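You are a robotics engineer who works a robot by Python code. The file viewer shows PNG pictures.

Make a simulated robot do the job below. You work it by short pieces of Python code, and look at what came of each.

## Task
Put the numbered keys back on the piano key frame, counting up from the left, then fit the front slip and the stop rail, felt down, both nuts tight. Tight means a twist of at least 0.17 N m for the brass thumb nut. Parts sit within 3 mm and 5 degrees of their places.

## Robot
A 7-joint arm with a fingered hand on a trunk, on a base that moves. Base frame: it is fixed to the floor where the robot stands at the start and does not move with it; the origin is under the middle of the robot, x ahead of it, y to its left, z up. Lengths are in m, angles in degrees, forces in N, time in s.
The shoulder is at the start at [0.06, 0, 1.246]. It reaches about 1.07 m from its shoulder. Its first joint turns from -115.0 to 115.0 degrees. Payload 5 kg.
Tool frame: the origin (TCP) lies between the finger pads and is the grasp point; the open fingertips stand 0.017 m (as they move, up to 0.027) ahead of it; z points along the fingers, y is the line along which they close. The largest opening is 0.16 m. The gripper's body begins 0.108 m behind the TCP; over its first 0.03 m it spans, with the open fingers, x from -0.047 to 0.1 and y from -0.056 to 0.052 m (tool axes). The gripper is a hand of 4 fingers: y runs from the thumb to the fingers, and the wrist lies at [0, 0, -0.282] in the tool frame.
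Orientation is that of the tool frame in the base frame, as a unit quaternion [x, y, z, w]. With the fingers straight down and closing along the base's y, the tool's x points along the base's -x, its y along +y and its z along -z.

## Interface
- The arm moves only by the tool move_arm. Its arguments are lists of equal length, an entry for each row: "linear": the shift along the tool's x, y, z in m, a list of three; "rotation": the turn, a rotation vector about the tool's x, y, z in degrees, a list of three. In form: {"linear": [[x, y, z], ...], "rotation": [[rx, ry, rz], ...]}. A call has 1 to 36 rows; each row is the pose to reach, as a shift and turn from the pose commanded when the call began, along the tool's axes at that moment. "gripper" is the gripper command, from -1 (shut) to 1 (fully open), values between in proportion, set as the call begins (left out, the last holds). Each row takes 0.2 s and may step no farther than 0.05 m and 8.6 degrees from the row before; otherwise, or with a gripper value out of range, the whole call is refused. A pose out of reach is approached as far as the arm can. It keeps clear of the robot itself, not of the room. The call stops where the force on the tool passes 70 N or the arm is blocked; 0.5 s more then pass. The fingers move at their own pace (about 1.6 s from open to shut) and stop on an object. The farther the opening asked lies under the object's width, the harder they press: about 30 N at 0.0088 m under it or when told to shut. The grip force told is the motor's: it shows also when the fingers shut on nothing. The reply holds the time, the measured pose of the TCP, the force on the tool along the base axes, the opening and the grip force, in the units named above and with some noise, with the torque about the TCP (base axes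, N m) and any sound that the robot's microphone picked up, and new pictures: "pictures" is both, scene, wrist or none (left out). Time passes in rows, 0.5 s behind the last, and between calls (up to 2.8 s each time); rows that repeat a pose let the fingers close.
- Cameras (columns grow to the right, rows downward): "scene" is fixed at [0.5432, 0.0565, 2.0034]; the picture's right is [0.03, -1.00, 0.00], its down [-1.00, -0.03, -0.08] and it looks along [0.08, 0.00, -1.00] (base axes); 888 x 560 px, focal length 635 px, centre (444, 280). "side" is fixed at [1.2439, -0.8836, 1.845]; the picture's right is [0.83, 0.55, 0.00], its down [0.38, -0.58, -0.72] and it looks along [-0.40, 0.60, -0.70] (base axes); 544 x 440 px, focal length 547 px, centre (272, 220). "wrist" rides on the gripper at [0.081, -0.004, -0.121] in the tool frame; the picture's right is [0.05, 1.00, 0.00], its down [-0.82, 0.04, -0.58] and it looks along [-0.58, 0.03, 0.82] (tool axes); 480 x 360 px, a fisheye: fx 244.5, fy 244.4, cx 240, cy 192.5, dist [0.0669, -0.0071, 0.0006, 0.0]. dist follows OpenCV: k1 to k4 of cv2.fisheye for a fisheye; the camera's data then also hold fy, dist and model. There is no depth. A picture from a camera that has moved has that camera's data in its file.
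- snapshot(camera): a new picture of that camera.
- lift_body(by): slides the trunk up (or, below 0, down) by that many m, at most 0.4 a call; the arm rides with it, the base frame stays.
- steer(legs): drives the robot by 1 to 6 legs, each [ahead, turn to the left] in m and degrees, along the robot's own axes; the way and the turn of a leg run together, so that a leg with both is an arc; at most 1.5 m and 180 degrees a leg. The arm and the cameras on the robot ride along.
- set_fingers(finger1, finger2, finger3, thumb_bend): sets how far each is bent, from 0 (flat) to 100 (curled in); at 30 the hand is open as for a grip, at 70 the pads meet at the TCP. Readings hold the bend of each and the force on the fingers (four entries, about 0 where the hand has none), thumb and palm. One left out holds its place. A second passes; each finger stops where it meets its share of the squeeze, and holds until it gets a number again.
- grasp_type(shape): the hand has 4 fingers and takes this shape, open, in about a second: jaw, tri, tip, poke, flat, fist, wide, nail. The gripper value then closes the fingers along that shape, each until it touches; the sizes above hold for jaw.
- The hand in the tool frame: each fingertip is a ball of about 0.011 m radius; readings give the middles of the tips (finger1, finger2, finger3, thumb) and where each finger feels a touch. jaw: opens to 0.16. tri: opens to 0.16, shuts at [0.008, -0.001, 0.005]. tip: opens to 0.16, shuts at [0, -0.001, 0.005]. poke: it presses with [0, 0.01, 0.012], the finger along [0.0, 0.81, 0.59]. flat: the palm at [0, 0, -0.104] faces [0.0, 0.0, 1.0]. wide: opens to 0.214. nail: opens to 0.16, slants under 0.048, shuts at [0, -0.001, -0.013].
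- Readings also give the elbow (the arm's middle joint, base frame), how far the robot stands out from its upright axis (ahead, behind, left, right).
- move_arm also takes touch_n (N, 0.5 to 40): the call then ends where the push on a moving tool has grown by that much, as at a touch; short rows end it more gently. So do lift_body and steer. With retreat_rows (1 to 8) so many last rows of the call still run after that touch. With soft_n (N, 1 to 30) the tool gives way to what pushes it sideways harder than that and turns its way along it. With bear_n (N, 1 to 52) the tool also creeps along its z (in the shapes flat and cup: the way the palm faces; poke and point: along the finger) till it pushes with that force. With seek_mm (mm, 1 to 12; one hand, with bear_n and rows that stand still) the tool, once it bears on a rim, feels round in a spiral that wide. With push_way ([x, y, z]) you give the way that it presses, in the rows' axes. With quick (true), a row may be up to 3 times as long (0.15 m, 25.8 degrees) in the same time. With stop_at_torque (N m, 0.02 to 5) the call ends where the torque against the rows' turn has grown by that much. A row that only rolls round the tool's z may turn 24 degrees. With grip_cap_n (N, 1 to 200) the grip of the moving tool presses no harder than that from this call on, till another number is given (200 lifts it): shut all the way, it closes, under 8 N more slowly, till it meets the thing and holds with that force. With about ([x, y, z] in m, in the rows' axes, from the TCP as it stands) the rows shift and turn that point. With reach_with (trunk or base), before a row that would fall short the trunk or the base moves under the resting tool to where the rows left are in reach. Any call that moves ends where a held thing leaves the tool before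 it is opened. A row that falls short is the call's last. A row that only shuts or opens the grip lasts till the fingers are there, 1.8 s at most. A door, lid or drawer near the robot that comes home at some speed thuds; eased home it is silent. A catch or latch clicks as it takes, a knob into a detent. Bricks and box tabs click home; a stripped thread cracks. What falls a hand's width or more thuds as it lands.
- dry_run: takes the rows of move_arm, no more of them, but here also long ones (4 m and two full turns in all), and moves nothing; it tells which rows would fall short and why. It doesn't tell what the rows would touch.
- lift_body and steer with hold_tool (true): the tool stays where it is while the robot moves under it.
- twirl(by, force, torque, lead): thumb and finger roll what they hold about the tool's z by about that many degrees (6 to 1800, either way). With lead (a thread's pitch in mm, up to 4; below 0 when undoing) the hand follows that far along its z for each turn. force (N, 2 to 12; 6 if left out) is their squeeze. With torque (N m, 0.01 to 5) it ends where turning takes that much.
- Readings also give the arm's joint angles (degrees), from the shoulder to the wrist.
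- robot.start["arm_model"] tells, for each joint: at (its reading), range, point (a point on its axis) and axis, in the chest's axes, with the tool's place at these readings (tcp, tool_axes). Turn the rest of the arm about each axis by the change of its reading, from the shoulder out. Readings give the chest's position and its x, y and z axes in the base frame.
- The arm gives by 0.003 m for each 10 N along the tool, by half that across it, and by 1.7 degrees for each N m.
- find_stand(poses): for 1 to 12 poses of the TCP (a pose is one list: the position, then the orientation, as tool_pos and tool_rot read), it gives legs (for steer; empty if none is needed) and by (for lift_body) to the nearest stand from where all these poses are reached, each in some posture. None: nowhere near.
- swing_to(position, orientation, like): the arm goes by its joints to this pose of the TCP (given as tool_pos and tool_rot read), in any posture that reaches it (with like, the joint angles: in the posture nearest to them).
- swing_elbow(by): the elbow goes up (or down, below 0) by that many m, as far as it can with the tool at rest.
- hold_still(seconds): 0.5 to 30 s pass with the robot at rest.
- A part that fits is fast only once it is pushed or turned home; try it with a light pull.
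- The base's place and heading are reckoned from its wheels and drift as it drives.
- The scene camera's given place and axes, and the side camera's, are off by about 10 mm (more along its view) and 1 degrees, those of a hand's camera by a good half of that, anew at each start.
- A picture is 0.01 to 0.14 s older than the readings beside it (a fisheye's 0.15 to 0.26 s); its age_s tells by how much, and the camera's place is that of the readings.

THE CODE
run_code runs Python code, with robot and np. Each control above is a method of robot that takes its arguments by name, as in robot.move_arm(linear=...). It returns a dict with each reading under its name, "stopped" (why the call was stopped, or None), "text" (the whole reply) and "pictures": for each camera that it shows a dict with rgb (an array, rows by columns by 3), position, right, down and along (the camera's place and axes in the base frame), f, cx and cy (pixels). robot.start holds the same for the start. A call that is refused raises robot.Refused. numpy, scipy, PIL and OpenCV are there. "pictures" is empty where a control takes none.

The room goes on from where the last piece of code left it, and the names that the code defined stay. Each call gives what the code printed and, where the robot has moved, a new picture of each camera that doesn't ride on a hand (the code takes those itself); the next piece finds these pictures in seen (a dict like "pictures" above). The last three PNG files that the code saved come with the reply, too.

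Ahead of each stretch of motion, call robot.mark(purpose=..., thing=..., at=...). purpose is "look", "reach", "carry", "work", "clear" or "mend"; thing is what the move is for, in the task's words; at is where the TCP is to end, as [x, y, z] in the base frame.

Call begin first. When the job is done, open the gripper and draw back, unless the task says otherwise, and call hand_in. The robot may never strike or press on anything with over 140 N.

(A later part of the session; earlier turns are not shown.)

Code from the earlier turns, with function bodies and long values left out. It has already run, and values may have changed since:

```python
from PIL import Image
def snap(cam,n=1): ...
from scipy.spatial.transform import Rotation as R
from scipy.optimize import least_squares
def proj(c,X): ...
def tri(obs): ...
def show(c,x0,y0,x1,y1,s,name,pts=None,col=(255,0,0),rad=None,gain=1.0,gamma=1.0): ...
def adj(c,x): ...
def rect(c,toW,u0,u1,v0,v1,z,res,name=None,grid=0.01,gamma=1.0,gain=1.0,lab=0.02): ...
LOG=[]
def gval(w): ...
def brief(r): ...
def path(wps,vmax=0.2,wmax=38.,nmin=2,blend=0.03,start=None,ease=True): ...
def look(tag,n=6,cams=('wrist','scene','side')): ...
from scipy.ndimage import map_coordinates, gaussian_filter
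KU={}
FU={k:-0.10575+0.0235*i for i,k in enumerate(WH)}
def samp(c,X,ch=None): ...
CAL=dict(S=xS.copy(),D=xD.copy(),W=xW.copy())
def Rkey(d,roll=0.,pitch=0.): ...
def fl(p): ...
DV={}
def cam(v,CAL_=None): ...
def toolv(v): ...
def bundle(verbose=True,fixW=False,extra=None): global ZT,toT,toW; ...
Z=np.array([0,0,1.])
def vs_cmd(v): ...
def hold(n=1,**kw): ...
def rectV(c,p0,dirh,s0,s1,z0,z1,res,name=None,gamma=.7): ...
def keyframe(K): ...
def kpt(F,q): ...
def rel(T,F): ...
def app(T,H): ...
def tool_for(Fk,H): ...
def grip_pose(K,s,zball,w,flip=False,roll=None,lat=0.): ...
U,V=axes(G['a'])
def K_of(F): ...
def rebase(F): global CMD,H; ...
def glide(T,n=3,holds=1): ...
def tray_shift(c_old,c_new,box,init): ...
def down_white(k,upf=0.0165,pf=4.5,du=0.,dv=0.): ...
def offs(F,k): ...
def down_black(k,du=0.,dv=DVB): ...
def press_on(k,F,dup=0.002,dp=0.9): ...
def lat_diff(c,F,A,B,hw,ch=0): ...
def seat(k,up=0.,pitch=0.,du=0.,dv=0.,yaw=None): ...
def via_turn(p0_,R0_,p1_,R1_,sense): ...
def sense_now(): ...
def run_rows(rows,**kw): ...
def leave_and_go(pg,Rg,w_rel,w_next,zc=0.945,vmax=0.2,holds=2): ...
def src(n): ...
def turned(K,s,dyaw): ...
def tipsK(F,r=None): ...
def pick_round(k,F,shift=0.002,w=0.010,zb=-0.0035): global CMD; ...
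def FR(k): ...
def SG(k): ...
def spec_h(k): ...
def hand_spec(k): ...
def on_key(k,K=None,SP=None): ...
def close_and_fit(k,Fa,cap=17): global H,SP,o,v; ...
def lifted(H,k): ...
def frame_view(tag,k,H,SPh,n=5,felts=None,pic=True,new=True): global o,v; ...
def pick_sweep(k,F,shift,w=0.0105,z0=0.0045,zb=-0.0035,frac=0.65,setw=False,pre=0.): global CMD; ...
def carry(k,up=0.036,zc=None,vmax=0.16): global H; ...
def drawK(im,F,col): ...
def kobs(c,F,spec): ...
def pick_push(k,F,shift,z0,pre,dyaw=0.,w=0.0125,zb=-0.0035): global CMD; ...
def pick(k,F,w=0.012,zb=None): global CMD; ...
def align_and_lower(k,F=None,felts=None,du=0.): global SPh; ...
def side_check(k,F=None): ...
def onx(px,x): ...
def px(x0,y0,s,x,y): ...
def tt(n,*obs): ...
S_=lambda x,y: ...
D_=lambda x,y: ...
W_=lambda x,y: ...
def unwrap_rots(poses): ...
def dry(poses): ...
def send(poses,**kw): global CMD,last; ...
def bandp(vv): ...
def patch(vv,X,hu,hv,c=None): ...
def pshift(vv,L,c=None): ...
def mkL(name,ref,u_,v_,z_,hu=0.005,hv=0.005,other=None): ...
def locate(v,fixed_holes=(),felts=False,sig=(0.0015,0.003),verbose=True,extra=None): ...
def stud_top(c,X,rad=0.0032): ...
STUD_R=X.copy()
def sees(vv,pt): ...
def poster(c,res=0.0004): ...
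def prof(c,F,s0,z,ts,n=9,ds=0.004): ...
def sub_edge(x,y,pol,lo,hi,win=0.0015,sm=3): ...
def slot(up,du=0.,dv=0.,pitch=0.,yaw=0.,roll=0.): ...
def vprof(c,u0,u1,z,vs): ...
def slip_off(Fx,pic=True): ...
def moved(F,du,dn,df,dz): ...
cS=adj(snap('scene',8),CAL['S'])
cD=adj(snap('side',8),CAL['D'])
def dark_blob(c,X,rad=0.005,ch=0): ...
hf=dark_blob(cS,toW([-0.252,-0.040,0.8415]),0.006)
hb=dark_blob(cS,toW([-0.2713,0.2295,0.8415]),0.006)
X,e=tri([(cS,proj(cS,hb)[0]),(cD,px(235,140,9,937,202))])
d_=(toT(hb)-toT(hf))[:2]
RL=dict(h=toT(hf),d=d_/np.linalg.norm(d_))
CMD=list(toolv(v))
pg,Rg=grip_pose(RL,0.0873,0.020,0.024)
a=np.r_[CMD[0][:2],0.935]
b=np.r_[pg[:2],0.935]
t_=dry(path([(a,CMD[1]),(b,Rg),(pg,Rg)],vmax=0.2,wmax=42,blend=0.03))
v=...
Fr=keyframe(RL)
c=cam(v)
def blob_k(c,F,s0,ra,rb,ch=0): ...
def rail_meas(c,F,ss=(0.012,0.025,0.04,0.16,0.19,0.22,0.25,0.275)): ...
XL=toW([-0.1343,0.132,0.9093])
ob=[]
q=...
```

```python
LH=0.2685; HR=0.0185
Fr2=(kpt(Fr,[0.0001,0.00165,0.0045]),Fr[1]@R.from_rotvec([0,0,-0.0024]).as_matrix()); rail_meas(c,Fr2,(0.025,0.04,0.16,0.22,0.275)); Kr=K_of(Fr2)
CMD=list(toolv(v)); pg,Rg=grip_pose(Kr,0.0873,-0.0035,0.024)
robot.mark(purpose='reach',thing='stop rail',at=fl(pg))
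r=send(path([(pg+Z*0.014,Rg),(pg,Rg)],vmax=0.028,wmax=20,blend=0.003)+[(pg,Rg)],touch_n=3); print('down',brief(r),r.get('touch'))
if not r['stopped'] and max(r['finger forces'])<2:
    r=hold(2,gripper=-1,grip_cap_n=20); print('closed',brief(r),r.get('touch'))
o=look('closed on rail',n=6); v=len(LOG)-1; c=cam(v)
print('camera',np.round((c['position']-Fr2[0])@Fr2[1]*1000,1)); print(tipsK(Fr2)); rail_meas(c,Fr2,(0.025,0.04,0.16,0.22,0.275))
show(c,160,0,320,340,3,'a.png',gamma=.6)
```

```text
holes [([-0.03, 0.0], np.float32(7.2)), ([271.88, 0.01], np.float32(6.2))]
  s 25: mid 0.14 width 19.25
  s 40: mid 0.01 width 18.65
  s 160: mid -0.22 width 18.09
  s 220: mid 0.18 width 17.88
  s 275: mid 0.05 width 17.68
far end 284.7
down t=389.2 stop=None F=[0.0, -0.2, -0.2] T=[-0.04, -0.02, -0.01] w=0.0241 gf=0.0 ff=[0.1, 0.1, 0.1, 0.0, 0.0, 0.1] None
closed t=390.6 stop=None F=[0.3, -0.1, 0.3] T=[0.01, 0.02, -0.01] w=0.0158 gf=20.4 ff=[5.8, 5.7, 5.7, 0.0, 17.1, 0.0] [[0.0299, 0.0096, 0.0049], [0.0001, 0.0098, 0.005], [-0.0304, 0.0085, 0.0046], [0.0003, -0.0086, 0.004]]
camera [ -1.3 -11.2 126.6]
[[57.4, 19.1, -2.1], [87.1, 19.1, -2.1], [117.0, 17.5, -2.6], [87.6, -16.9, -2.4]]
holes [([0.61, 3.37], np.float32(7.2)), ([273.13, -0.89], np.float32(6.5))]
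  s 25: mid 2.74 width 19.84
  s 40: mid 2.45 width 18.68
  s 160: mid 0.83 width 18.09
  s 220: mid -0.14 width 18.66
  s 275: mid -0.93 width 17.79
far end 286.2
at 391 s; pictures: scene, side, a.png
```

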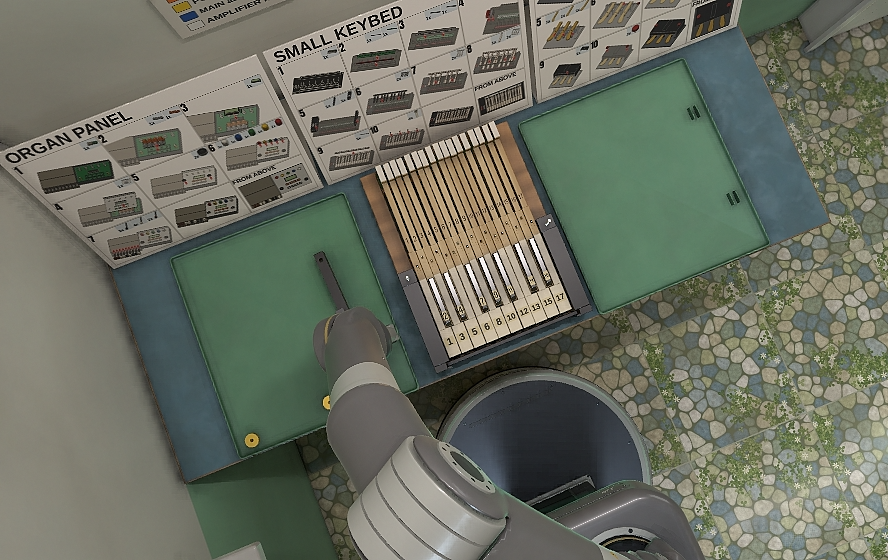

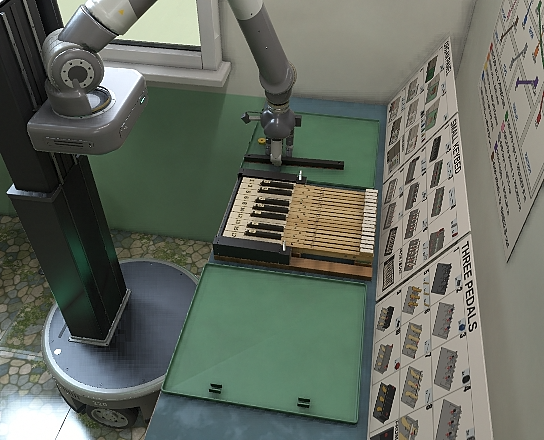

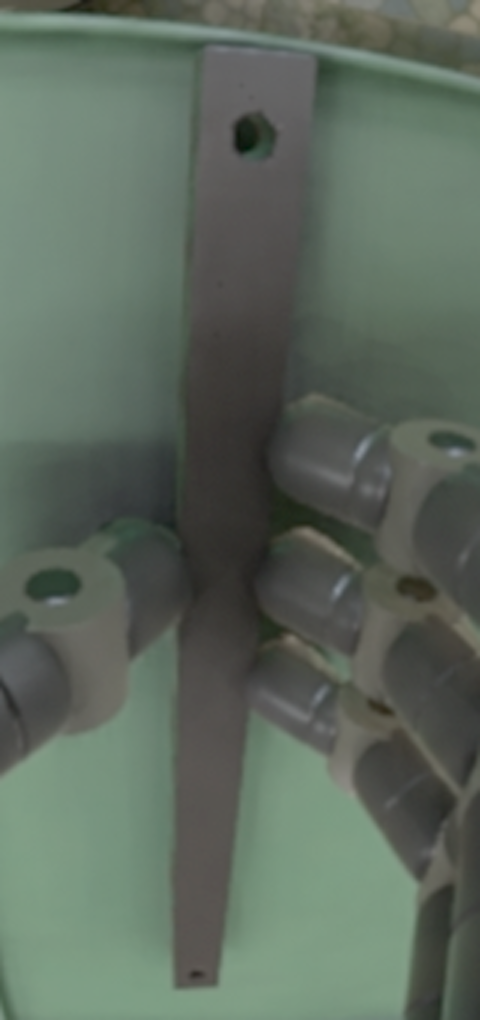

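```python
HR=0.020; STL=np.array([-0.1342,0.1318,0.9093]); STR=toT(STUD_R)
Fg=(kpt(Fr2,[0.0006,0.0032,0.0013]),Fr2[1]@R.from_rotvec([0,0,-0.0042/0.2685]).as_matrix()); rail_meas(c,Fg,(0.04,0.16,0.275))
H=rel(toolv(v),Fg); piv=np.array([0.087,0,-0.004]); Rn=H[1]@R.from_rotvec([-1.0,0.3,0],degrees=True).as_matrix(); H=(H[0]+H[1]@piv-Rn@piv,Rn)
def onstuds(up,pitch=0.,du=0.,dn=0.,df=0.):
    """rail frame with the foot of its left hole 'up' over the left stud's top; pitch>0 = right end higher"""
    yaw=(STR[1]+df-STL[1]-dn)/LH
    Rk=R.from_rotvec(Z*yaw).as_matrix()@np.array([U,V,Z]).T@R.from_rotvec([0,-pitch,0],degrees=True).as_matrix()
    return toW(STL+[du,dn,up])+Rk[:,2]*HR,Rk
CMD=list(toolv(v)); ph,Rh=tool_for(onstuds(0.007,0.6),H)
a=np.r_[CMD[0][:2],0.958]; b=np.r_[ph[:2],0.962]
rows=path([(a,CMD[1]),(b,Rh),(ph,Rh)],vmax=0.15,wmax=42,blend=0.018)+[(ph,Rh)]*2
t_=dry(rows); print(len(rows),t_)
low=[min(np.hypot(*(toT(kpt(app(x,H),[s_,0,-HR]))-STL)[:2])+1e3*(toT(kpt(app(x,H),[s_,0,-HR]))[2]>0.913) for s_ in np.arange(-0.015,0.285,0.01)) for x in rows]; print(np.round(low,3))
if t_.startswith('every row'):
    robot.mark(purpose='carry',thing='stop rail',at=fl(tool_for(onstuds(-0.031),H)[0]))
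    r=run_rows(rows); print(brief(r),r['touch'],r['joint angles'])
    o=look('rail over studs',n=6); v=len(LOG)-1
    show(cam(v),80,0,400,360,3,'a.png',gamma=.7)
```

```text
holes [([-0.01, 0.02], np.float32(7.1)), ([269.75, 0.02], np.float32(6.4))]
  s 40: mid -0.34 width 18.51
  s 160: mid 0.01 width 17.90
  s 275: mid 0.07 width 17.67
far end 282.7
20 every row is in reach
fingertips at the last pose, as now bent (base frame): [[0.692, 0.076, 0.933], [0.704, 0.049, 0.933], [0.716, 0.021, 0.933], [0.671, 0.034, 0.932]]
[   0.131    0.131    0.131 1000.131 1000.123 1000.094 1000.065 1000.038 1000.014 1000.008 1000.022 1000.03  1000.033 1000.029 1000.019 1000.004 1000.005
 1000.005 1000.005 1000.005]
t=394.7 stop=None F=[-0.1, 0.0, 0.2] T=[0.04, 0.04, -0.01] w=0.0158 gf=20.1 ff=[5.8, 5.6, 5.7, 0.0, 17.1, 0.0] [[0.03, 0.0106, 0.0048], [0.0004, 0.0098, 0.0056], [-0.0298, 0.0089, 0.0051], [0.0001, -0.0079, 0.0036]] [-35.0, 42.0, -38.4, 115.6, 38.4, 37.1, -44.9]
at 395 s; pictures: scene, side, a.png
```

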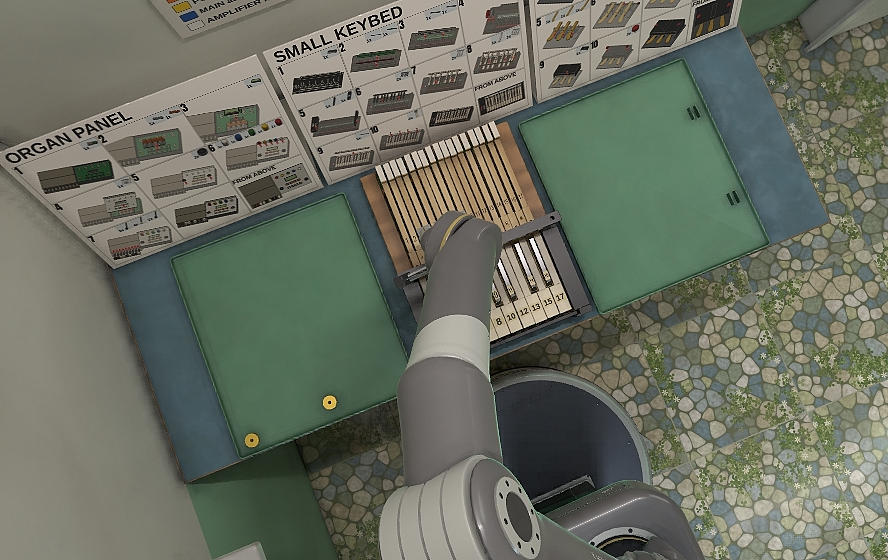

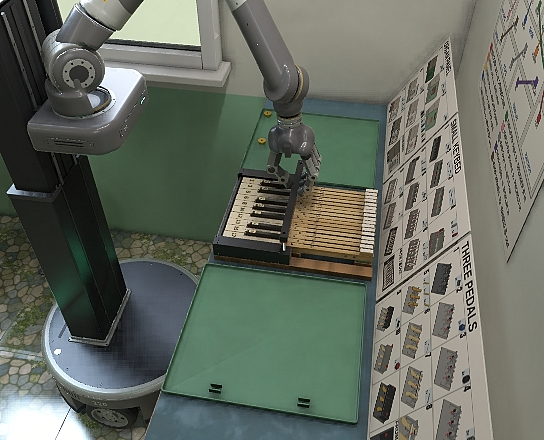

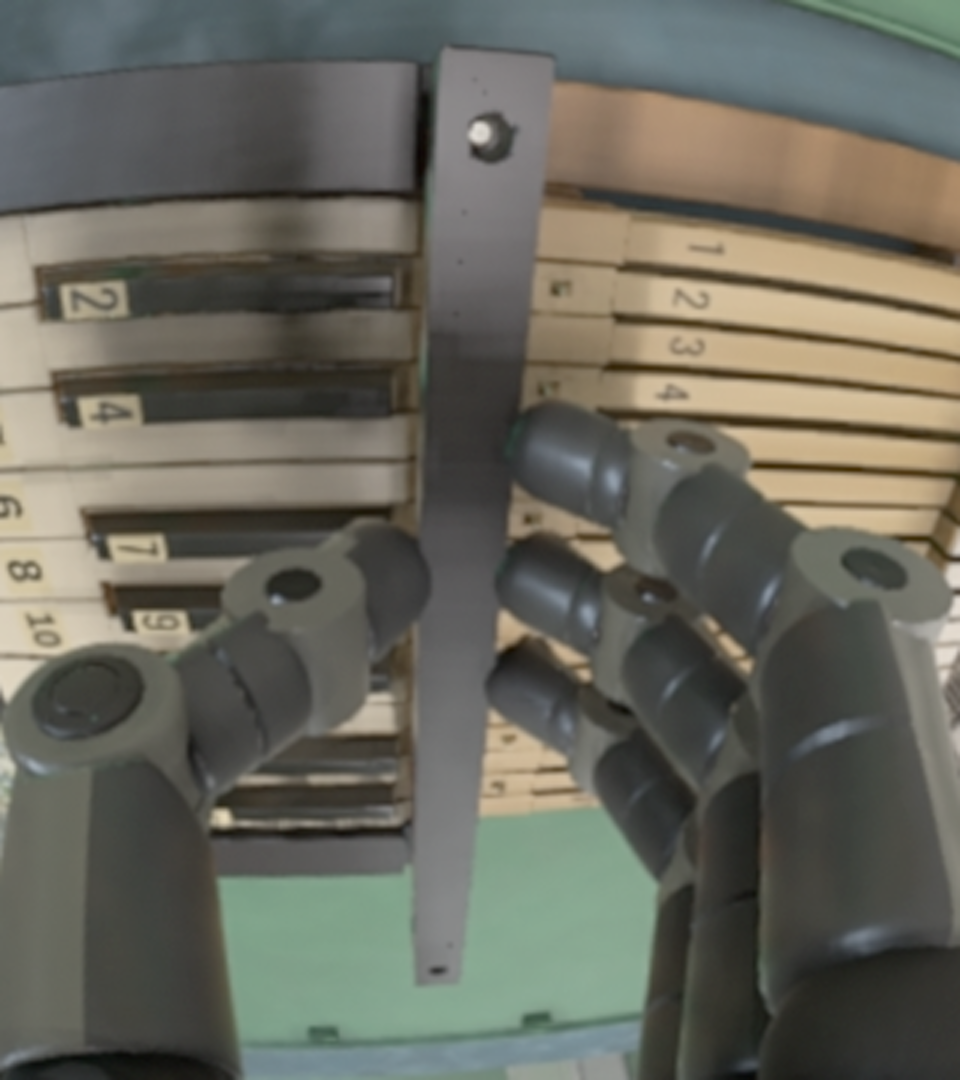

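```python
LR=[mkL('num%d'%k_,53,KU[k_],0.196,0.876,0.0042,0.006) for k_ in(1,2,3)]+[mkL('lab%d'%k_,88,FU[k_]-0.0005,0.001,0.8772,0.006,0.006) for k_ in(6,8,10)]
LR+=[mkL('lab%d'%k_,63,KU[k_],0.047,0.8887,0.003,0.006) for k_ in(2,4)]+[mkL('step%d'%k_,53,(KU[k_]+KU[k_+1])/2,0.174,0.876,0.005,0.004) for k_ in(1,2,3)]
LR+=[mkL('chR',101,0.1485,0.121,0.8815,0.004,0.004),mkL('chRi',123,0.1205,0.112,0.8815,0.003,0.003)]
EXTRA=LR[:-2]; locate(v); print(vs_cmd(v)); c=cam(v)
for L in LR:
    s_=pshift(v,L); print(L['n'],None if s_ is None else (np.round((s_[0]-L['X'])@np.array([U,V]).T*1000,2),round(s_[2],2)))
def rail_fit(H):
    c=cam(v); F=app(toolv(v),H); n_=blob_k(c,F,0,0.0055,0.0055); f_=blob_k(c,F,0.2697,0.008,0.006)
    return F,n_,f_
Fx,n_,f_=rail_fit(H); print('holes in the model',np.round(n_[0]*1000,2),np.round(f_[0]*1000,2)); rail_meas(c,Fx,(0.025,0.16,0.22,0.275))
print('feet',np.round((toT(kpt(Fx,[[0,0,-HR],[LH,0,-HR]]))-[STL,STR])*1000,2)); print('stud',np.round((toT(stud_top(c,toW(STL),0.0026))-STL)*1000,2))
cS=adj(snap('scene',6),CAL['S']); zf=toT(kpt(Fx,[LH,0,0]))[2]; print('far hole by scene',np.round((toT(dark_blob(cS,kpt(Fx,[LH,0,0]),0.006))-STR)*1000,2))
Image.fromarray(np.hstack([rect(c,toW,-0.152,-0.112,0.11,0.155,0.9093,0.0001,None,gamma=.7,lab=.01),rect(c,toW,0.08,0.16,0.095,0.185,0.879,0.0002,None,gamma=.7,lab=.01)])).save('a.png')
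cD=adj(snap('side',8),CAL['D']); rectV(cD,(0.1485,0.),(0,1),0.10,0.17,0.86,0.96,0.00015,'b.png',gamma=.6)
```

```text
view 135 lab6 lab8 step1 step2 step3 rms/sig 0.27 corr mm [ 0.   0.5 -0.2] deg [ 0.06  0.03 -0.15]
true-cmd mm [ 0.1 -0.6 -2.1] deg [ 0.12 -0.02 -0.48]
num1 (array([-0.48, -0.02]), 0.49)
num2 (array([ 1.13, -1.  ]), 0.31)
num3 (array([-4.5 ,  1.56]), 0.05)
lab6 (array([0.02, 0.11]), 0.94)
lab8 (array([ 0.06, -0.08]), 0.9)
lab10 (array([ 0.02, -0.32]), 0.83)
lab2 (array([0.32, 0.66]), 0.78)
lab4 (array([0.68, 0.33]), 0.77)
step1 (array([-0.08, -0.44]), 0.99)
step2 (array([-0.02, -0.05]), 0.99)
step3 (array([ 0.07, -0.22]), 0.97)
chR (array([-6.43,  0.56]), 0.38)
chRi (array([1.56, 0.28]), 0.96)
holes in the model [0.68 0.3  0.  ] [268.12   0.44   0.  ]
holes [([0.68, 0.3], np.float32(6.4)), ([268.12, 0.44], np.float32(7.0))]
  s 25: mid 0.62 width 16.03
  s 160: mid -0.55 width 19.16
  s 220: mid 0.03 width 19.09
  s 275: mid 0.76 width 17.90
far end 282.1
feet [[ 0.13  0.13  4.91]
 [ 0.3  -2.12  7.78]]
stud [0.06 0.59 0.  ]
far hole by scene [ 0.5  -1.41 27.78]
at 395 s; pictures: a.png, b.png
```

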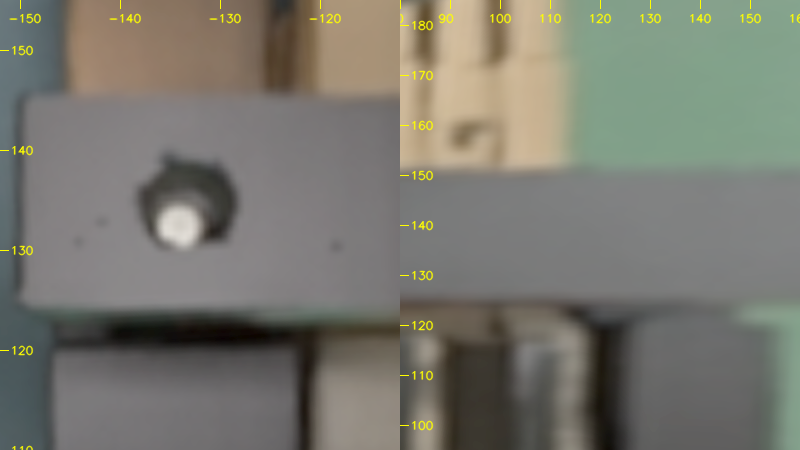

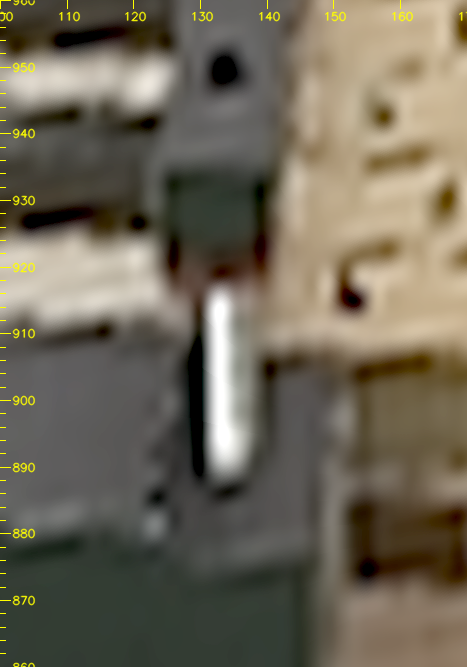

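```python
HR=0.018; STL=np.array([-0.13415,0.1321,0.9093])
def stud_in_hole(F):
    """left hole's rim and the stud's top seen through it"""
    c=cam(v); th=np.linspace(0,2*np.pi,60,endpoint=False); rs=np.arange(0.002,0.0062,0.0001); q=np.zeros(2)
    for it in range(3):
        Q=np.c_[(q[0]+np.outer(np.cos(th),rs)).ravel(),(q[1]+np.outer(np.sin(th),rs)).ravel(),np.zeros(len(th)*len(rs))]
        I=samp(c,kpt(F,Q))[0][:,2].reshape(len(th),-1); g=np.gradient(gaussian_filter(I,(0,2.5),mode='nearest'),axis=1); gm=g.max(1)
        w=np.clip(g-0.5*gm[:,None],0,None); re=(w*rs).sum(1)/np.maximum(w.sum(1),1e-9); good=(gm>0.45*np.percentile(gm,70))&(I[:,8:16].max(1)<I[:,-1]+5)
        s=least_squares(lambda p:np.r_[(p[0]*np.cos(th)+p[1]*np.sin(th)+p[2]-re)[good]*1000,(p[2]-0.00365)*3000],[0,0,0.00365],loss='cauchy',f_scale=0.3); q=q+s.x[:2]
    return q,s.x[2],int(good.sum())
print(stud_in_hole(Fx))
# rail pose from all cameras
Fx=(Fx[0]+U*0.0002-V*0.0003,R.from_rotvec(Z*0.0011/LH).as_matrix()@Fx[1]); print('feet',np.round((toT(kpt(Fx,[[0,0,-HR],[LH,0,-HR]]))-[STL,STR])*1000,2))
rebase(Fx)
r=send(glide(tool_for(onstuds(0.0018,1.0),H),n=3,holds=2),touch_n=2.5); print(brief(r))
def rail_view(tag):
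    global o,v
    o=look(tag,n=6); v=len(LOG)-1; locate(v); print(vs_cmd(v)); c=cam(v); F=app(toolv(v),H)
    q,rad,n_=stud_in_hole(F); f_=blob_k(c,F,0.2685,0.008,0.006)[0]; st=toT(stud_top(c,toW(STL),0.0026))
    print('rim in model',np.round(q*1000,2),round(rad*1000,2),n_,'far',np.round(f_*1000,2),'stud seen',np.round((st-STL)*1000,2))
    print('feet off studs',np.round((toT(kpt(F,[[q[0],q[1],-HR],[LH+q[0],f_[1],-HR]]))-[st,STR])*1000,2).tolist())
    cS=adj(snap('scene',8),CAL['S']); print('far hole by scene',np.round((toT(dark_blob(cS,kpt(F,[LH,0,0]),0.006))-STR)*1000,2))
    cD=adj(snap('side',10),CAL['D'])
    Image.fromarray(np.hstack([rect(c,toW,-0.152,-0.112,0.105,0.165,0.9093,0.0001,None,gamma=.7,lab=.01),rectV(cD,(0.1341,0.),(0,1),0.10,0.17,0.865,0.955,0.00015,None,gamma=.6)[:600]])).save('a.png')
    return F
Fx=rail_view('rail just over studs')
print('stud by scene earlier',np.round((toT(stud_top(adj(LOG[134]['scene'],CAL['S']),STUD_R,0.005))-STR)*1000,2))
```

```text
(array([ 0.0002, -0.0007]), np.float64(0.004029272169331932), 46)
feet [[ 0.26 -0.47  6.91]
 [ 0.49 -1.33  9.78]]
t=395.9 stop=None F=[0.2, -0.1, -0.3] T=[0.05, 0.02, -0.02] w=0.0158 gf=20.2 ff=[5.9, 5.6, 5.7, 0.1, 17.0, 0.0]
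view 136 lab6 step1 step2 step3 rms/sig 0.13 corr mm [ 0.2 -0.1 -2. ] deg [ 0.04  0.03 -0.1 ]
true-cmd mm [-0.2 -0.6 -0.1] deg [ 0.07  0.35 -0.16]
rim in model [ 0.12 -0.38] 4.01 52 far [267.92  -0.25   0.  ] stud seen [0.08 0.57 0.  ]
feet off studs [[-0.28, -1.27, 2.21], [0.02, -1.3, 5.2]]
far hole by scene [-0.35 -1.23 23.19]
Traceback (most recent call last):
  File "code146", line 26, in <module>
    Fx=rail_view('rail just over studs')
  File "code146", line 24, in rail_view
    Image.fromarray(np.hstack([rect(c,toW,-0.152,-0.112,0.105,0.165,0.9093,0.0001,None,gamma=.7,lab=.01),rectV(cD,(0.1341,0.),(0,1),0.10,0.17,0.865,0.955,0.00015,None,gamma=.6)[:600]])).save('a.png')
                    ~~~~~~~~~^^^^^^^^^^^^^^^^^^^^^^^^^^^^^^^^^^^^^^^^^^^^^^^^^^^^^^^^^^^^^^^^^^^^^^^^^^^^^^^^^^^^^^^^^^^^^^^^^^^^^^^^^^^^^^^^^^^^^^^^^^^^^^^^^^^^^^^^^^^^^^^^^^^^^^^^^^^
ValueError: all the input array dimensions except for the concatenation axis must match exactly, but along dimension 0, the array at index 0 has size 601 and the array at index 1 has size 600
at 396 s; pictures: scene, side
```

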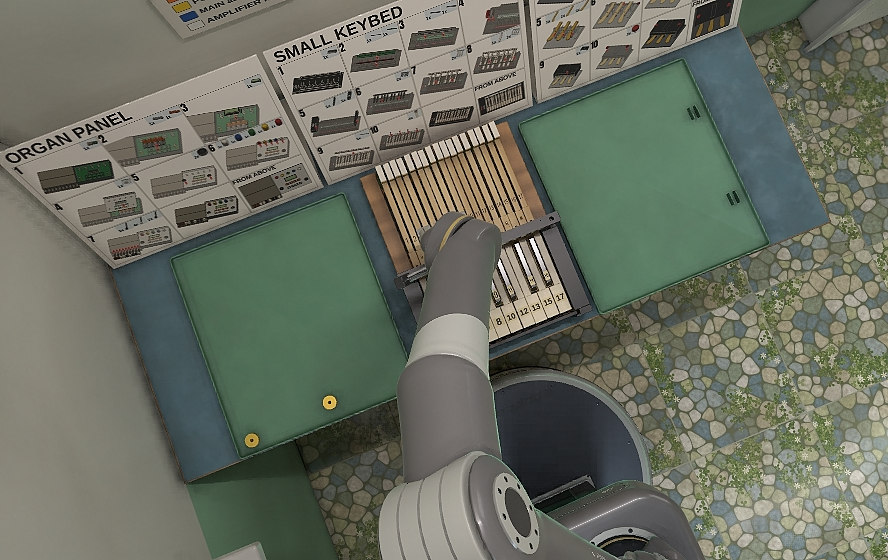

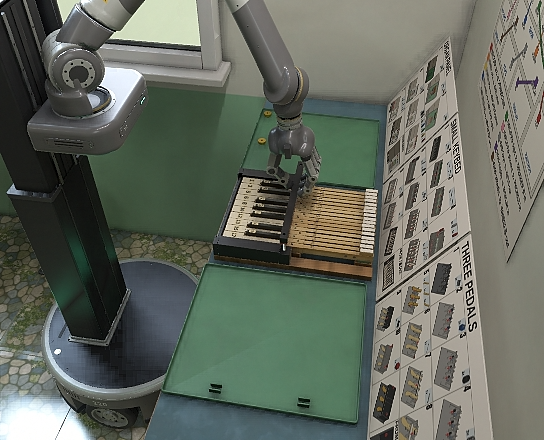

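```python
def rail_view(tag,new=True):
    global o,v
    if new: o=look(tag,n=6); v=len(LOG)-1
    locate(v); print(vs_cmd(v)); c=cam(v); F=app(toolv(v),H)
    q,rad,n_=stud_in_hole(F); f_=blob_k(c,F,0.2685,0.008,0.006)[0]; st=toT(stud_top(c,toW(STL),0.0026))
    print('rim in model',np.round(q*1000,2),round(rad*1000,2),n_,'far',np.round(f_*1000,2),'stud seen',np.round((st-STL)*1000,2))
    print('feet off studs',np.round((toT(kpt(F,[[q[0],q[1],-HR],[LH+q[0],f_[1],-HR]]))-[st,STR])*1000,2).tolist())
    cS=adj(snap('scene',8),CAL['S']); print('far hole by scene',np.round((toT(dark_blob(cS,kpt(F,[LH,0,0]),0.006))-STR)*1000,2))
    cD=adj(snap('side',10),CAL['D'])
    Image.fromarray(np.hstack([rect(c,toW,-0.152,-0.112,0.105,0.165,0.9093,0.0001,None,gamma=.7,lab=.01)[:598],rectV(cD,(0.1341,0.),(0,1),0.10,0.17,0.865,0.955,0.00015,None,gamma=.6)[:598]])).save('a.png')
    return F
Fx=rail_view('',new=False)
cS0=adj(LOG[134]['scene'],CAL['S']); rect(cS0,toW,0.11,0.16,0.11,0.155,0.9093,0.0001,'b.png',gamma=1,lab=.01)
Image.fromarray(np.hstack([rect(cam(vv),toW,0.122,0.147,0.12,0.145,0.9,0.00007,None,gamma=.7,lab=.005) for vv in(94,113,123)])).save('c.png')
```

```text
view 136 lab6 step1 step2 step3 rms/sig 0.13 corr mm [ 0.2 -0.1 -2. ] deg [ 0.04  0.03 -0.1 ]
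true-cmd mm [-0.2 -0.6 -0.1] deg [ 0.07  0.35 -0.16]
rim in model [ 0.12 -0.38] 4.01 52 far [267.92  -0.25   0.  ] stud seen [0.08 0.57 0.  ]
feet off studs [[-0.28, -1.27, 2.21], [0.02, -1.3, 5.2]]
far hole by scene [-0.37 -1.23 23.19]
at 396 s; pictures: a.png, b.png, c.png
```

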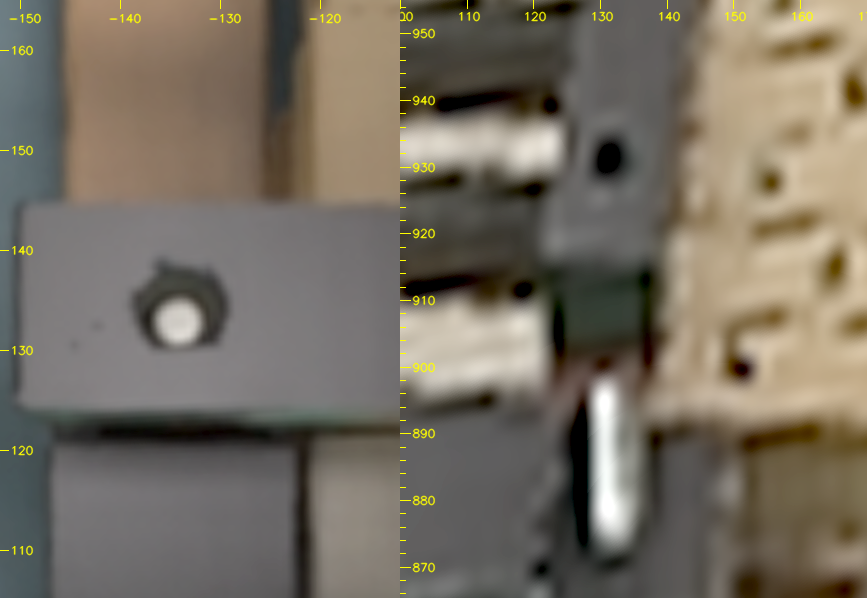

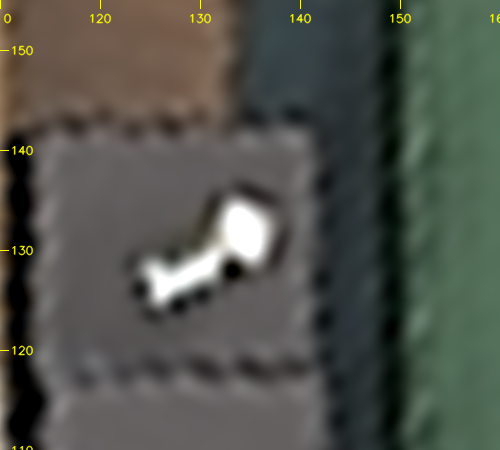

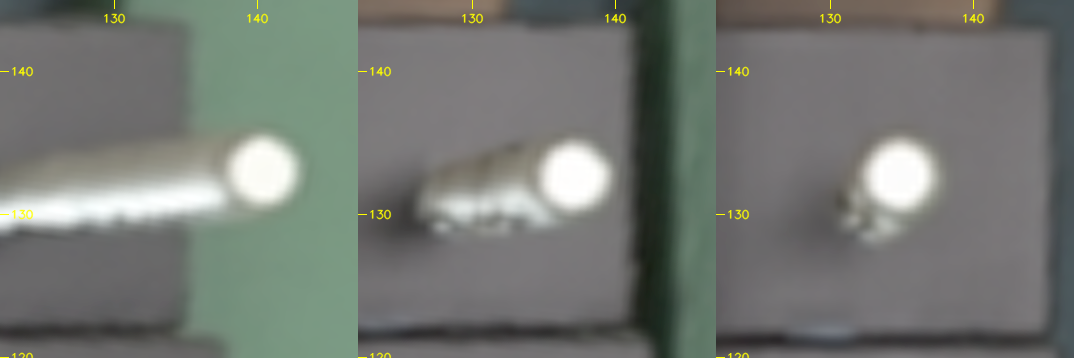

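```python
CMD=list(toolv(v)); Fx=app(toolv(v),H)
def movedR(F,du,dn,df,dz,dp=0.):
    Rz=R.from_rotvec(Z*(df-dn)/LH).as_matrix()@R.from_rotvec(-V*dp,degrees=True).as_matrix(); return F[0]+U*du+V*dn+Z*dz,Rz@F[1]
seq=[(0.6,-0.0003),(1,-0.0011),(1,-0.0022),(1,-0.0035),(1,-0.005),(1,-0.0065),(1,-0.0082),(1,-0.010),(1,-0.011)]
r=send([tool_for(movedR(Fx,0.0002*a_,0.0010*a_,0.0011*a_,dz_),H) for a_,dz_ in seq],touch_n=3); print(brief(r),r['touch'])
Fx=rail_view('rail on studs')
```

```text
t=398.0 stop=None F=[0.3, -0.6, -1.6] T=[0.03, 0.01, -0.05] w=0.0152 gf=20.3 ff=[6.2, 5.7, 5.3, 0.1, 17.1, 0.0] [[0.0297, 0.0099, 0.0044], [-0.0012, 0.0089, 0.0042], [-0.0302, 0.0092, 0.0054], [0.0002, -0.0089, 0.0038]]
view 137 lab6 lab8 step1 step2 step3 rms/sig 0.24 corr mm [-1.7 -0.2 -1.2] deg [ 0.04  0.12 -0.1 ]
true-cmd mm [-0.3 -0.4  0.2] deg [0.04 0.05 0.01]
rim in model [ 0.2  -0.72] 3.94 60 far [265.2   -0.09   0.  ] stud seen [0.02 0.51 0.  ]
feet off studs [[-0.28, -0.98, -8.5], [-0.02, -0.45, -5.74]]
far hole by scene [ 0.7  -0.52 12.25]
at 398 s; pictures: scene, side, a.png
```

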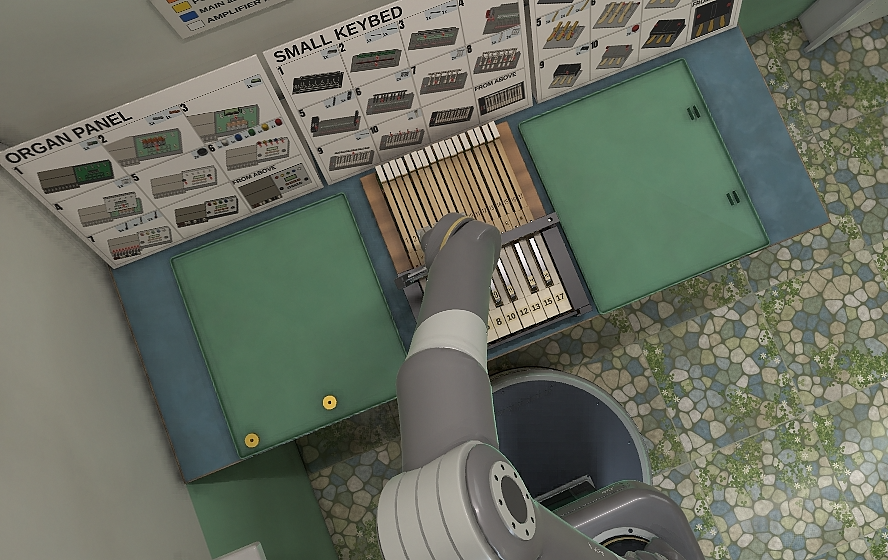

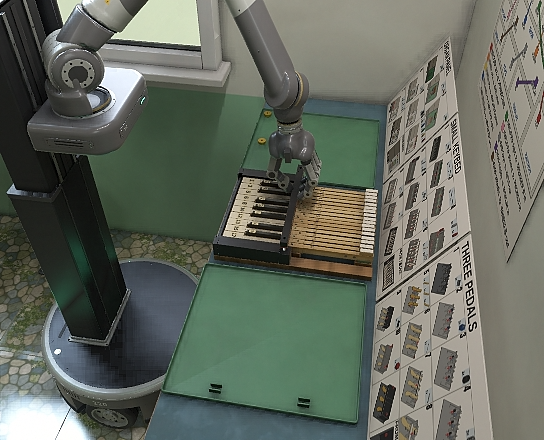

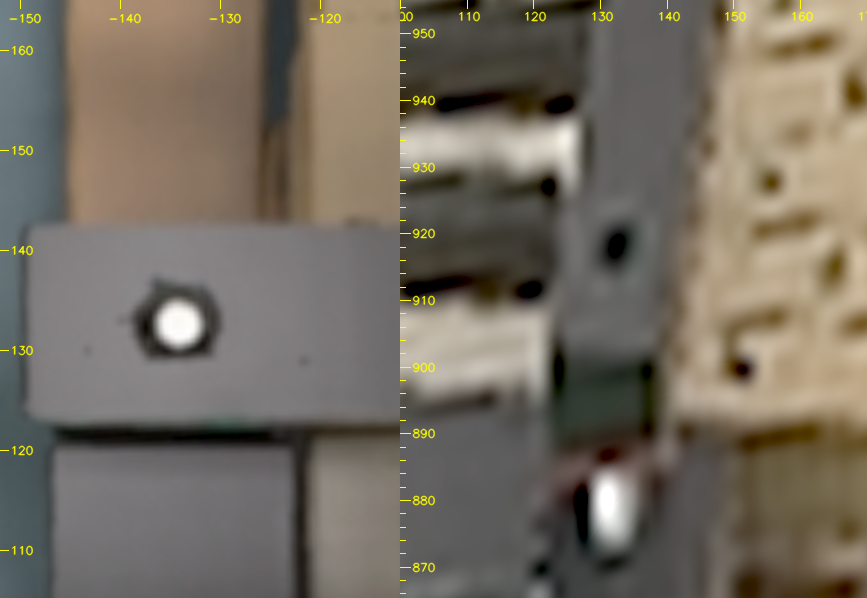

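```python
CMD=list(toolv(v)); Fx=app(toolv(v),H)
seq=[(0.5,-0.0015),(1,-0.005),(1,-0.0095),(1,-0.014),(1,-0.0178),(1,-0.0203),(1,-0.0219),(1,-0.023),(1,-0.0238)]
r=send([tool_for(movedR(Fx,0.0002*a_,0.0006*a_,0.0004*a_,dz_),H) for a_,dz_ in seq],touch_n=4); print(brief(r),r['touch'])
Fx=rail_view('rail down')
show(cam(v),80,0,400,360,3,'b.png',gamma=.7)
```

```text
STOPPED stopped in row 9: the force on the tool changed by as much as was asked; the commanded pose now lies on the row's line, as far along as the tool got
t=400.5 stop=stopped in row 9: the force on the tool changed by as much as was asked; the commanded pose now lies on the row's line, as far along as the tool got F=[-0.5, 0.6, 1.2] T=[0.0, 0.05, -0.06] w=0.0152 gf=20.2 ff=[6.4, 5.8, 5.1, 0.1, 17.6, 0.0] [[0.0297, 0.0108, 0.005], [0.0001, 0.0088, 0.0048], [-0.0303, 0.0083, 0.0057], [-0.0002, -0.009, 0.0039]]
view 138 lab6 lab8 step1 step2 rms/sig 0.23 corr mm [-0.1  0.3 -0.6] deg [ 0.08  0.06 -0.14]
true-cmd mm [-0.1  0.2 -0.6] deg [ 0.08  0.06 -0.14]
rim in model [ 0.57 -0.61] 3.68 25 far [254.24  -3.95   0.  ] stud seen [0.11 0.51 0.  ]
feet off studs [[1.49, -0.38, -30.56], [1.81, -4.11, -27.7]]
far hole by scene [-2.    1.06 -9.7 ]
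at 401 s; pictures: scene, side, a.png, b.png
```

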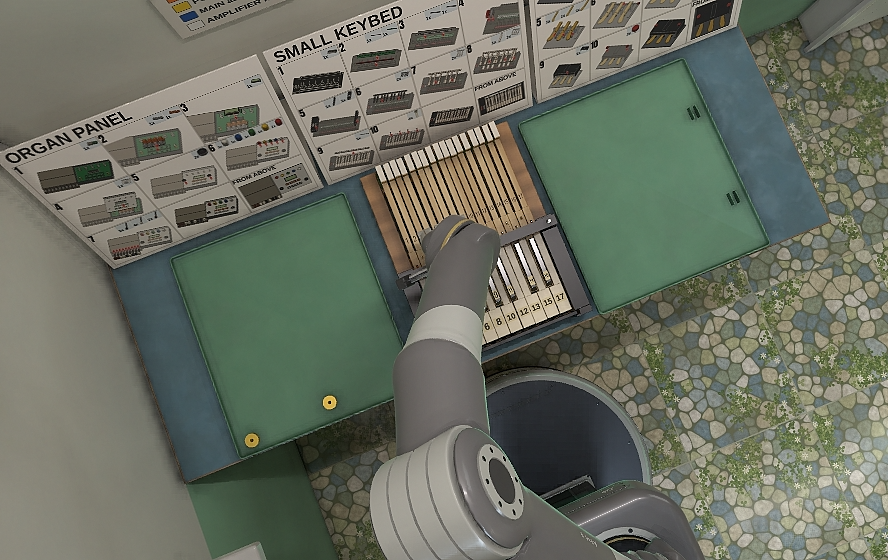

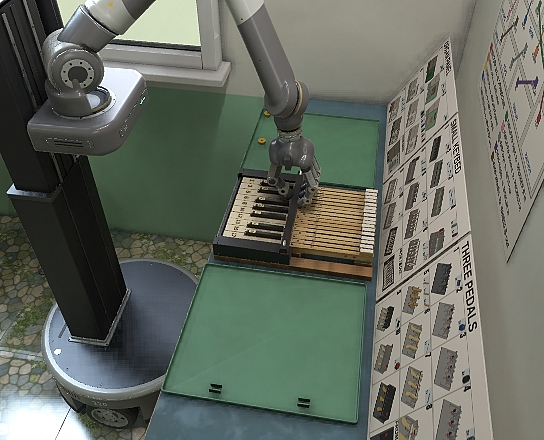

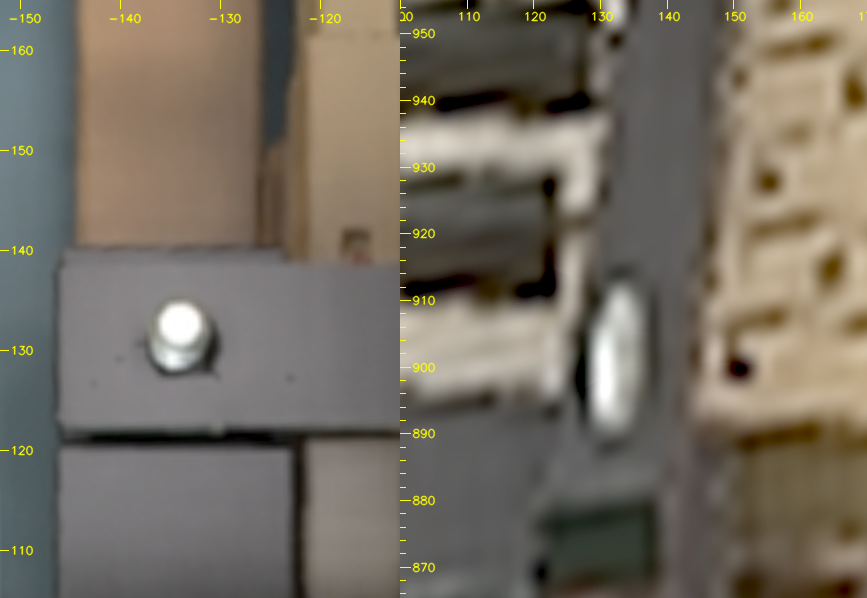

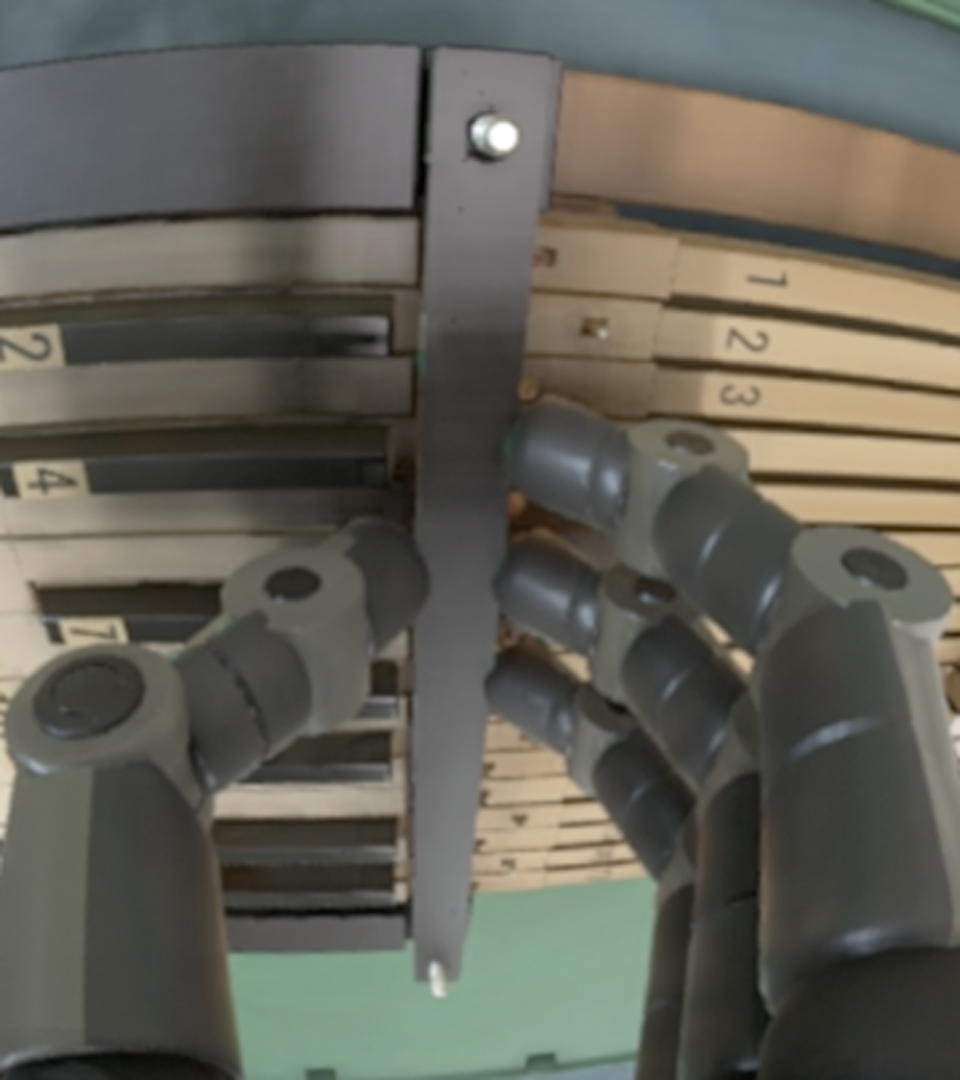

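```python
cS=adj(snap('scene',8),CAL['S']); cD=adj(snap('side',8),CAL['D'])
def disc(c,X,r0=0.013,sector=None,pic=None):
    """centre and radius of the brass top face near X, by its rim"""
    X=np.array(X,float); th=np.linspace(0,2*np.pi,72,endpoint=False); rs=np.arange(r0-0.004,r0+0.004,0.0001); D=np.cos(th)[:,None]*U+np.sin(th)[:,None]*V
    for it in range(4):
        vv,ok=samp(c,(X+D[:,None,:]*rs[None,:,None]).reshape(-1,3)); vv=vv.reshape(len(th),len(rs),3); I=vv[:,:,0]
        g=-np.gradient(gaussian_filter(I,(0,3),mode='nearest'),axis=1); gm=g.max(1); w=np.clip(g-0.5*gm[:,None],0,None); re=(w*rs).sum(1)/np.maximum(w.sum(1),1e-9)
        inn=vv[:,8,:]; good=ok.reshape(len(th),-1).all(1)&(gm>0.3*np.percentile(gm,75))&(inn[:,0]>inn[:,2]*1.15)
        if sector is not None: good&=sector(D)
        s=least_squares(lambda p:(p[0]*np.cos(th)+p[1]*np.sin(th)+p[2]-re)[good]*1000,[0,0,r0],loss='cauchy',f_scale=0.2); X=X+U*s.x[0]+V*s.x[1]
    return X,s.x[2],int(good.sum())
for nm,p_ in(('nut1',(-0.502,-0.030)),('nut2',(-0.3485,-0.019))):
    ob=[]
    for vv in ['S']+list(range(60,135)):
        c_=cS if vv=='S' else cam(vv)
        if vv!='S' and (not sees(vv,[*p_,0.837]) or sees(vv,[*p_,0.837])[1]>190): continue
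        q=dark_blob(c_,toW([*p_,0.837]),0.006); 
        if q is None: continue
        X,rr,n_=disc(c_,q); print(nm,vv,'hole',np.round(toT(q)*1000,1),'disc',np.round(toT(X)*1000,1),round(rr*2000,1),n_,np.round(toT(c_['position'])*1000))
Image.fromarray(np.hstack([show(cam(116),195,25,270,85,6,None,gamma=.9),show(cam(122),235,255,290,315,6,None,gamma=1.2),show(cam(72),195,270,250,330,6,None,gamma=1.2)])).save('a.png')
rect(cS,toW,-0.55,-0.32,-0.07,0.01,0.8386,0.0002,'b.png',gamma=.8,lab=.01)
```

```text
nut1 S hole [-503.2  -30.3  837. ] disc [-503.3  -30.4  837. ] 24.7 72 [-119.  -11. 2005.]
nut2 S hole [-349.2  -19.5  837. ] disc [-349.2  -19.4  837. ] 24.6 72 [-119.  -11. 2005.]
nut2 115 hole [-349.   -19.3  837. ] disc [-349.1  -19.3  837. ] 24.9 72 [-339.  -25. 1001.]
nut2 116 hole [-349.1  -19.   837. ] disc [-349.1  -19.   837. ] 25.1 72 [-340.  -25.  983.]
nut2 133 hole [-352.3  -19.4  837. ] disc [-352.3  -19.5  837. ] 25.3 72 [-239.  -41.  990.]
nut2 134 hole [-351.8  -18.5  837. ] disc [-351.8  -18.6  837. ] 25.3 72 [-243.  -40.  973.]
at 401 s; pictures: a.png, b.png
```

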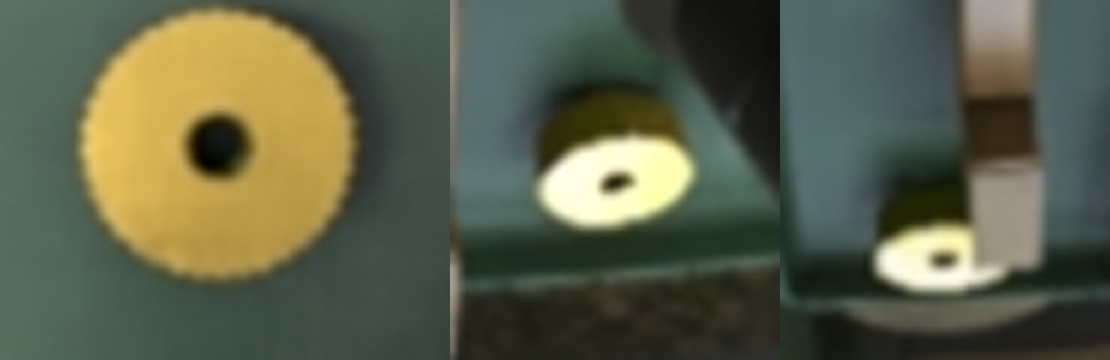

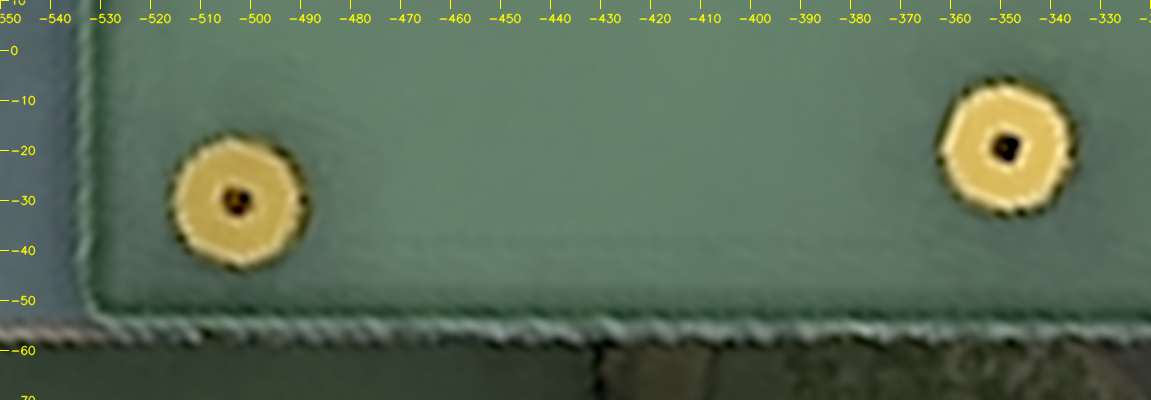

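```python
NUT2=np.array([-0.3492,-0.0194,0.8365]); NUT1=np.array([-0.5033,-0.0304,0.8365]); RN=-2.0
def nut_pose(N,zball,d=(0,1),roll=RN,lat=0.):
    Rm=Rkey(np.array(d,float),roll); return toW(N+[0,0,zball])+Rkey(np.array(d,float))[:,1]*lat-Rm@np.array([0,-0.0008,0.005]),Rm
CMD=list(toolv(v)); THING,NEXT='stop rail','nut'
pg,Rg=nut_pose(NUT2,0.060)
r=leave_and_go(pg,Rg,0.0215,0.0215,zc=0.945,holds=0)
r=robot.grasp_type(shape='tip'); print(brief(r),r['fingertips'],r['bend'])
pg,Rg=nut_pose(NUT2,0.020)
r=send(path([(pg,Rg)],vmax=0.035)+[(pg,Rg)],gripper=gval(0.031)); print(brief(r),r['fingertips'],r['bend'])
o=look('over nut',n=6); v=len(LOG)-1; c=cam(v)
show(c,0,0,480,360,2,'a.png',gamma=.8)
q=dark_blob(c,toW(NUT2),0.006); X,rr,n_=disc(c,q); print(np.round(toT(q)*1000,1),np.round(toT(X)*1000,1),rr*2000,n_)
```

```text
released t=402.0 stop=None F=[0.5, -0.1, -0.2] T=[0.01, 0.01, 0.01] w=0.0205 gf=0.0 ff=[0.0, 0.0, 0.0, 0.0, 0.0, 0.1]
arrived 15 t=405.6 stop=None F=[-0.5, 0.0, 0.0] T=[0.04, 0.05, 0.0] w=0.0206 gf=0.0 ff=[0.0, 0.2, 0.0, 0.0, 0.0, 0.1] [-54.4, 40.9, -16.4, 113.8, 18.4, 32.5, -78.7]
t=406.5 stop=None F=[-0.5, 0.1, 1.3] T=[-0.01, -0.04, 0.01] w=0.1600 gf=0.0 ff=[0.0, 0.1, 0.1, 0.0, 0.0, 0.1] [[0.0298, 0.1139, -0.0061], [0.0007, 0.0898, 0.0068], [-0.0291, 0.1213, -0.0119], [0.0004, -0.0891, 0.0053]] [12.0, 30.0, 5.0, 32.0]
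t=408.8 stop=None F=[0.3, 0.0, -0.5] T=[0.02, 0.02, 0.0] w=0.0386 gf=7.5 ff=[0.0, 0.0, 0.0, 0.0, 0.0, 0.0] [[0.0298, 0.1239, -0.0153], [0.0005, 0.0258, 0.0057], [-0.0306, 0.123, -0.0138], [-0.0004, -0.035, 0.004]] [2.0, 62.0, 2.0, 59.0]
[-350.2  -18.8  836.5] [-350.2  -18.9  836.5] 25.378001570002922 72
at 409 s; pictures: scene, side, a.png
```

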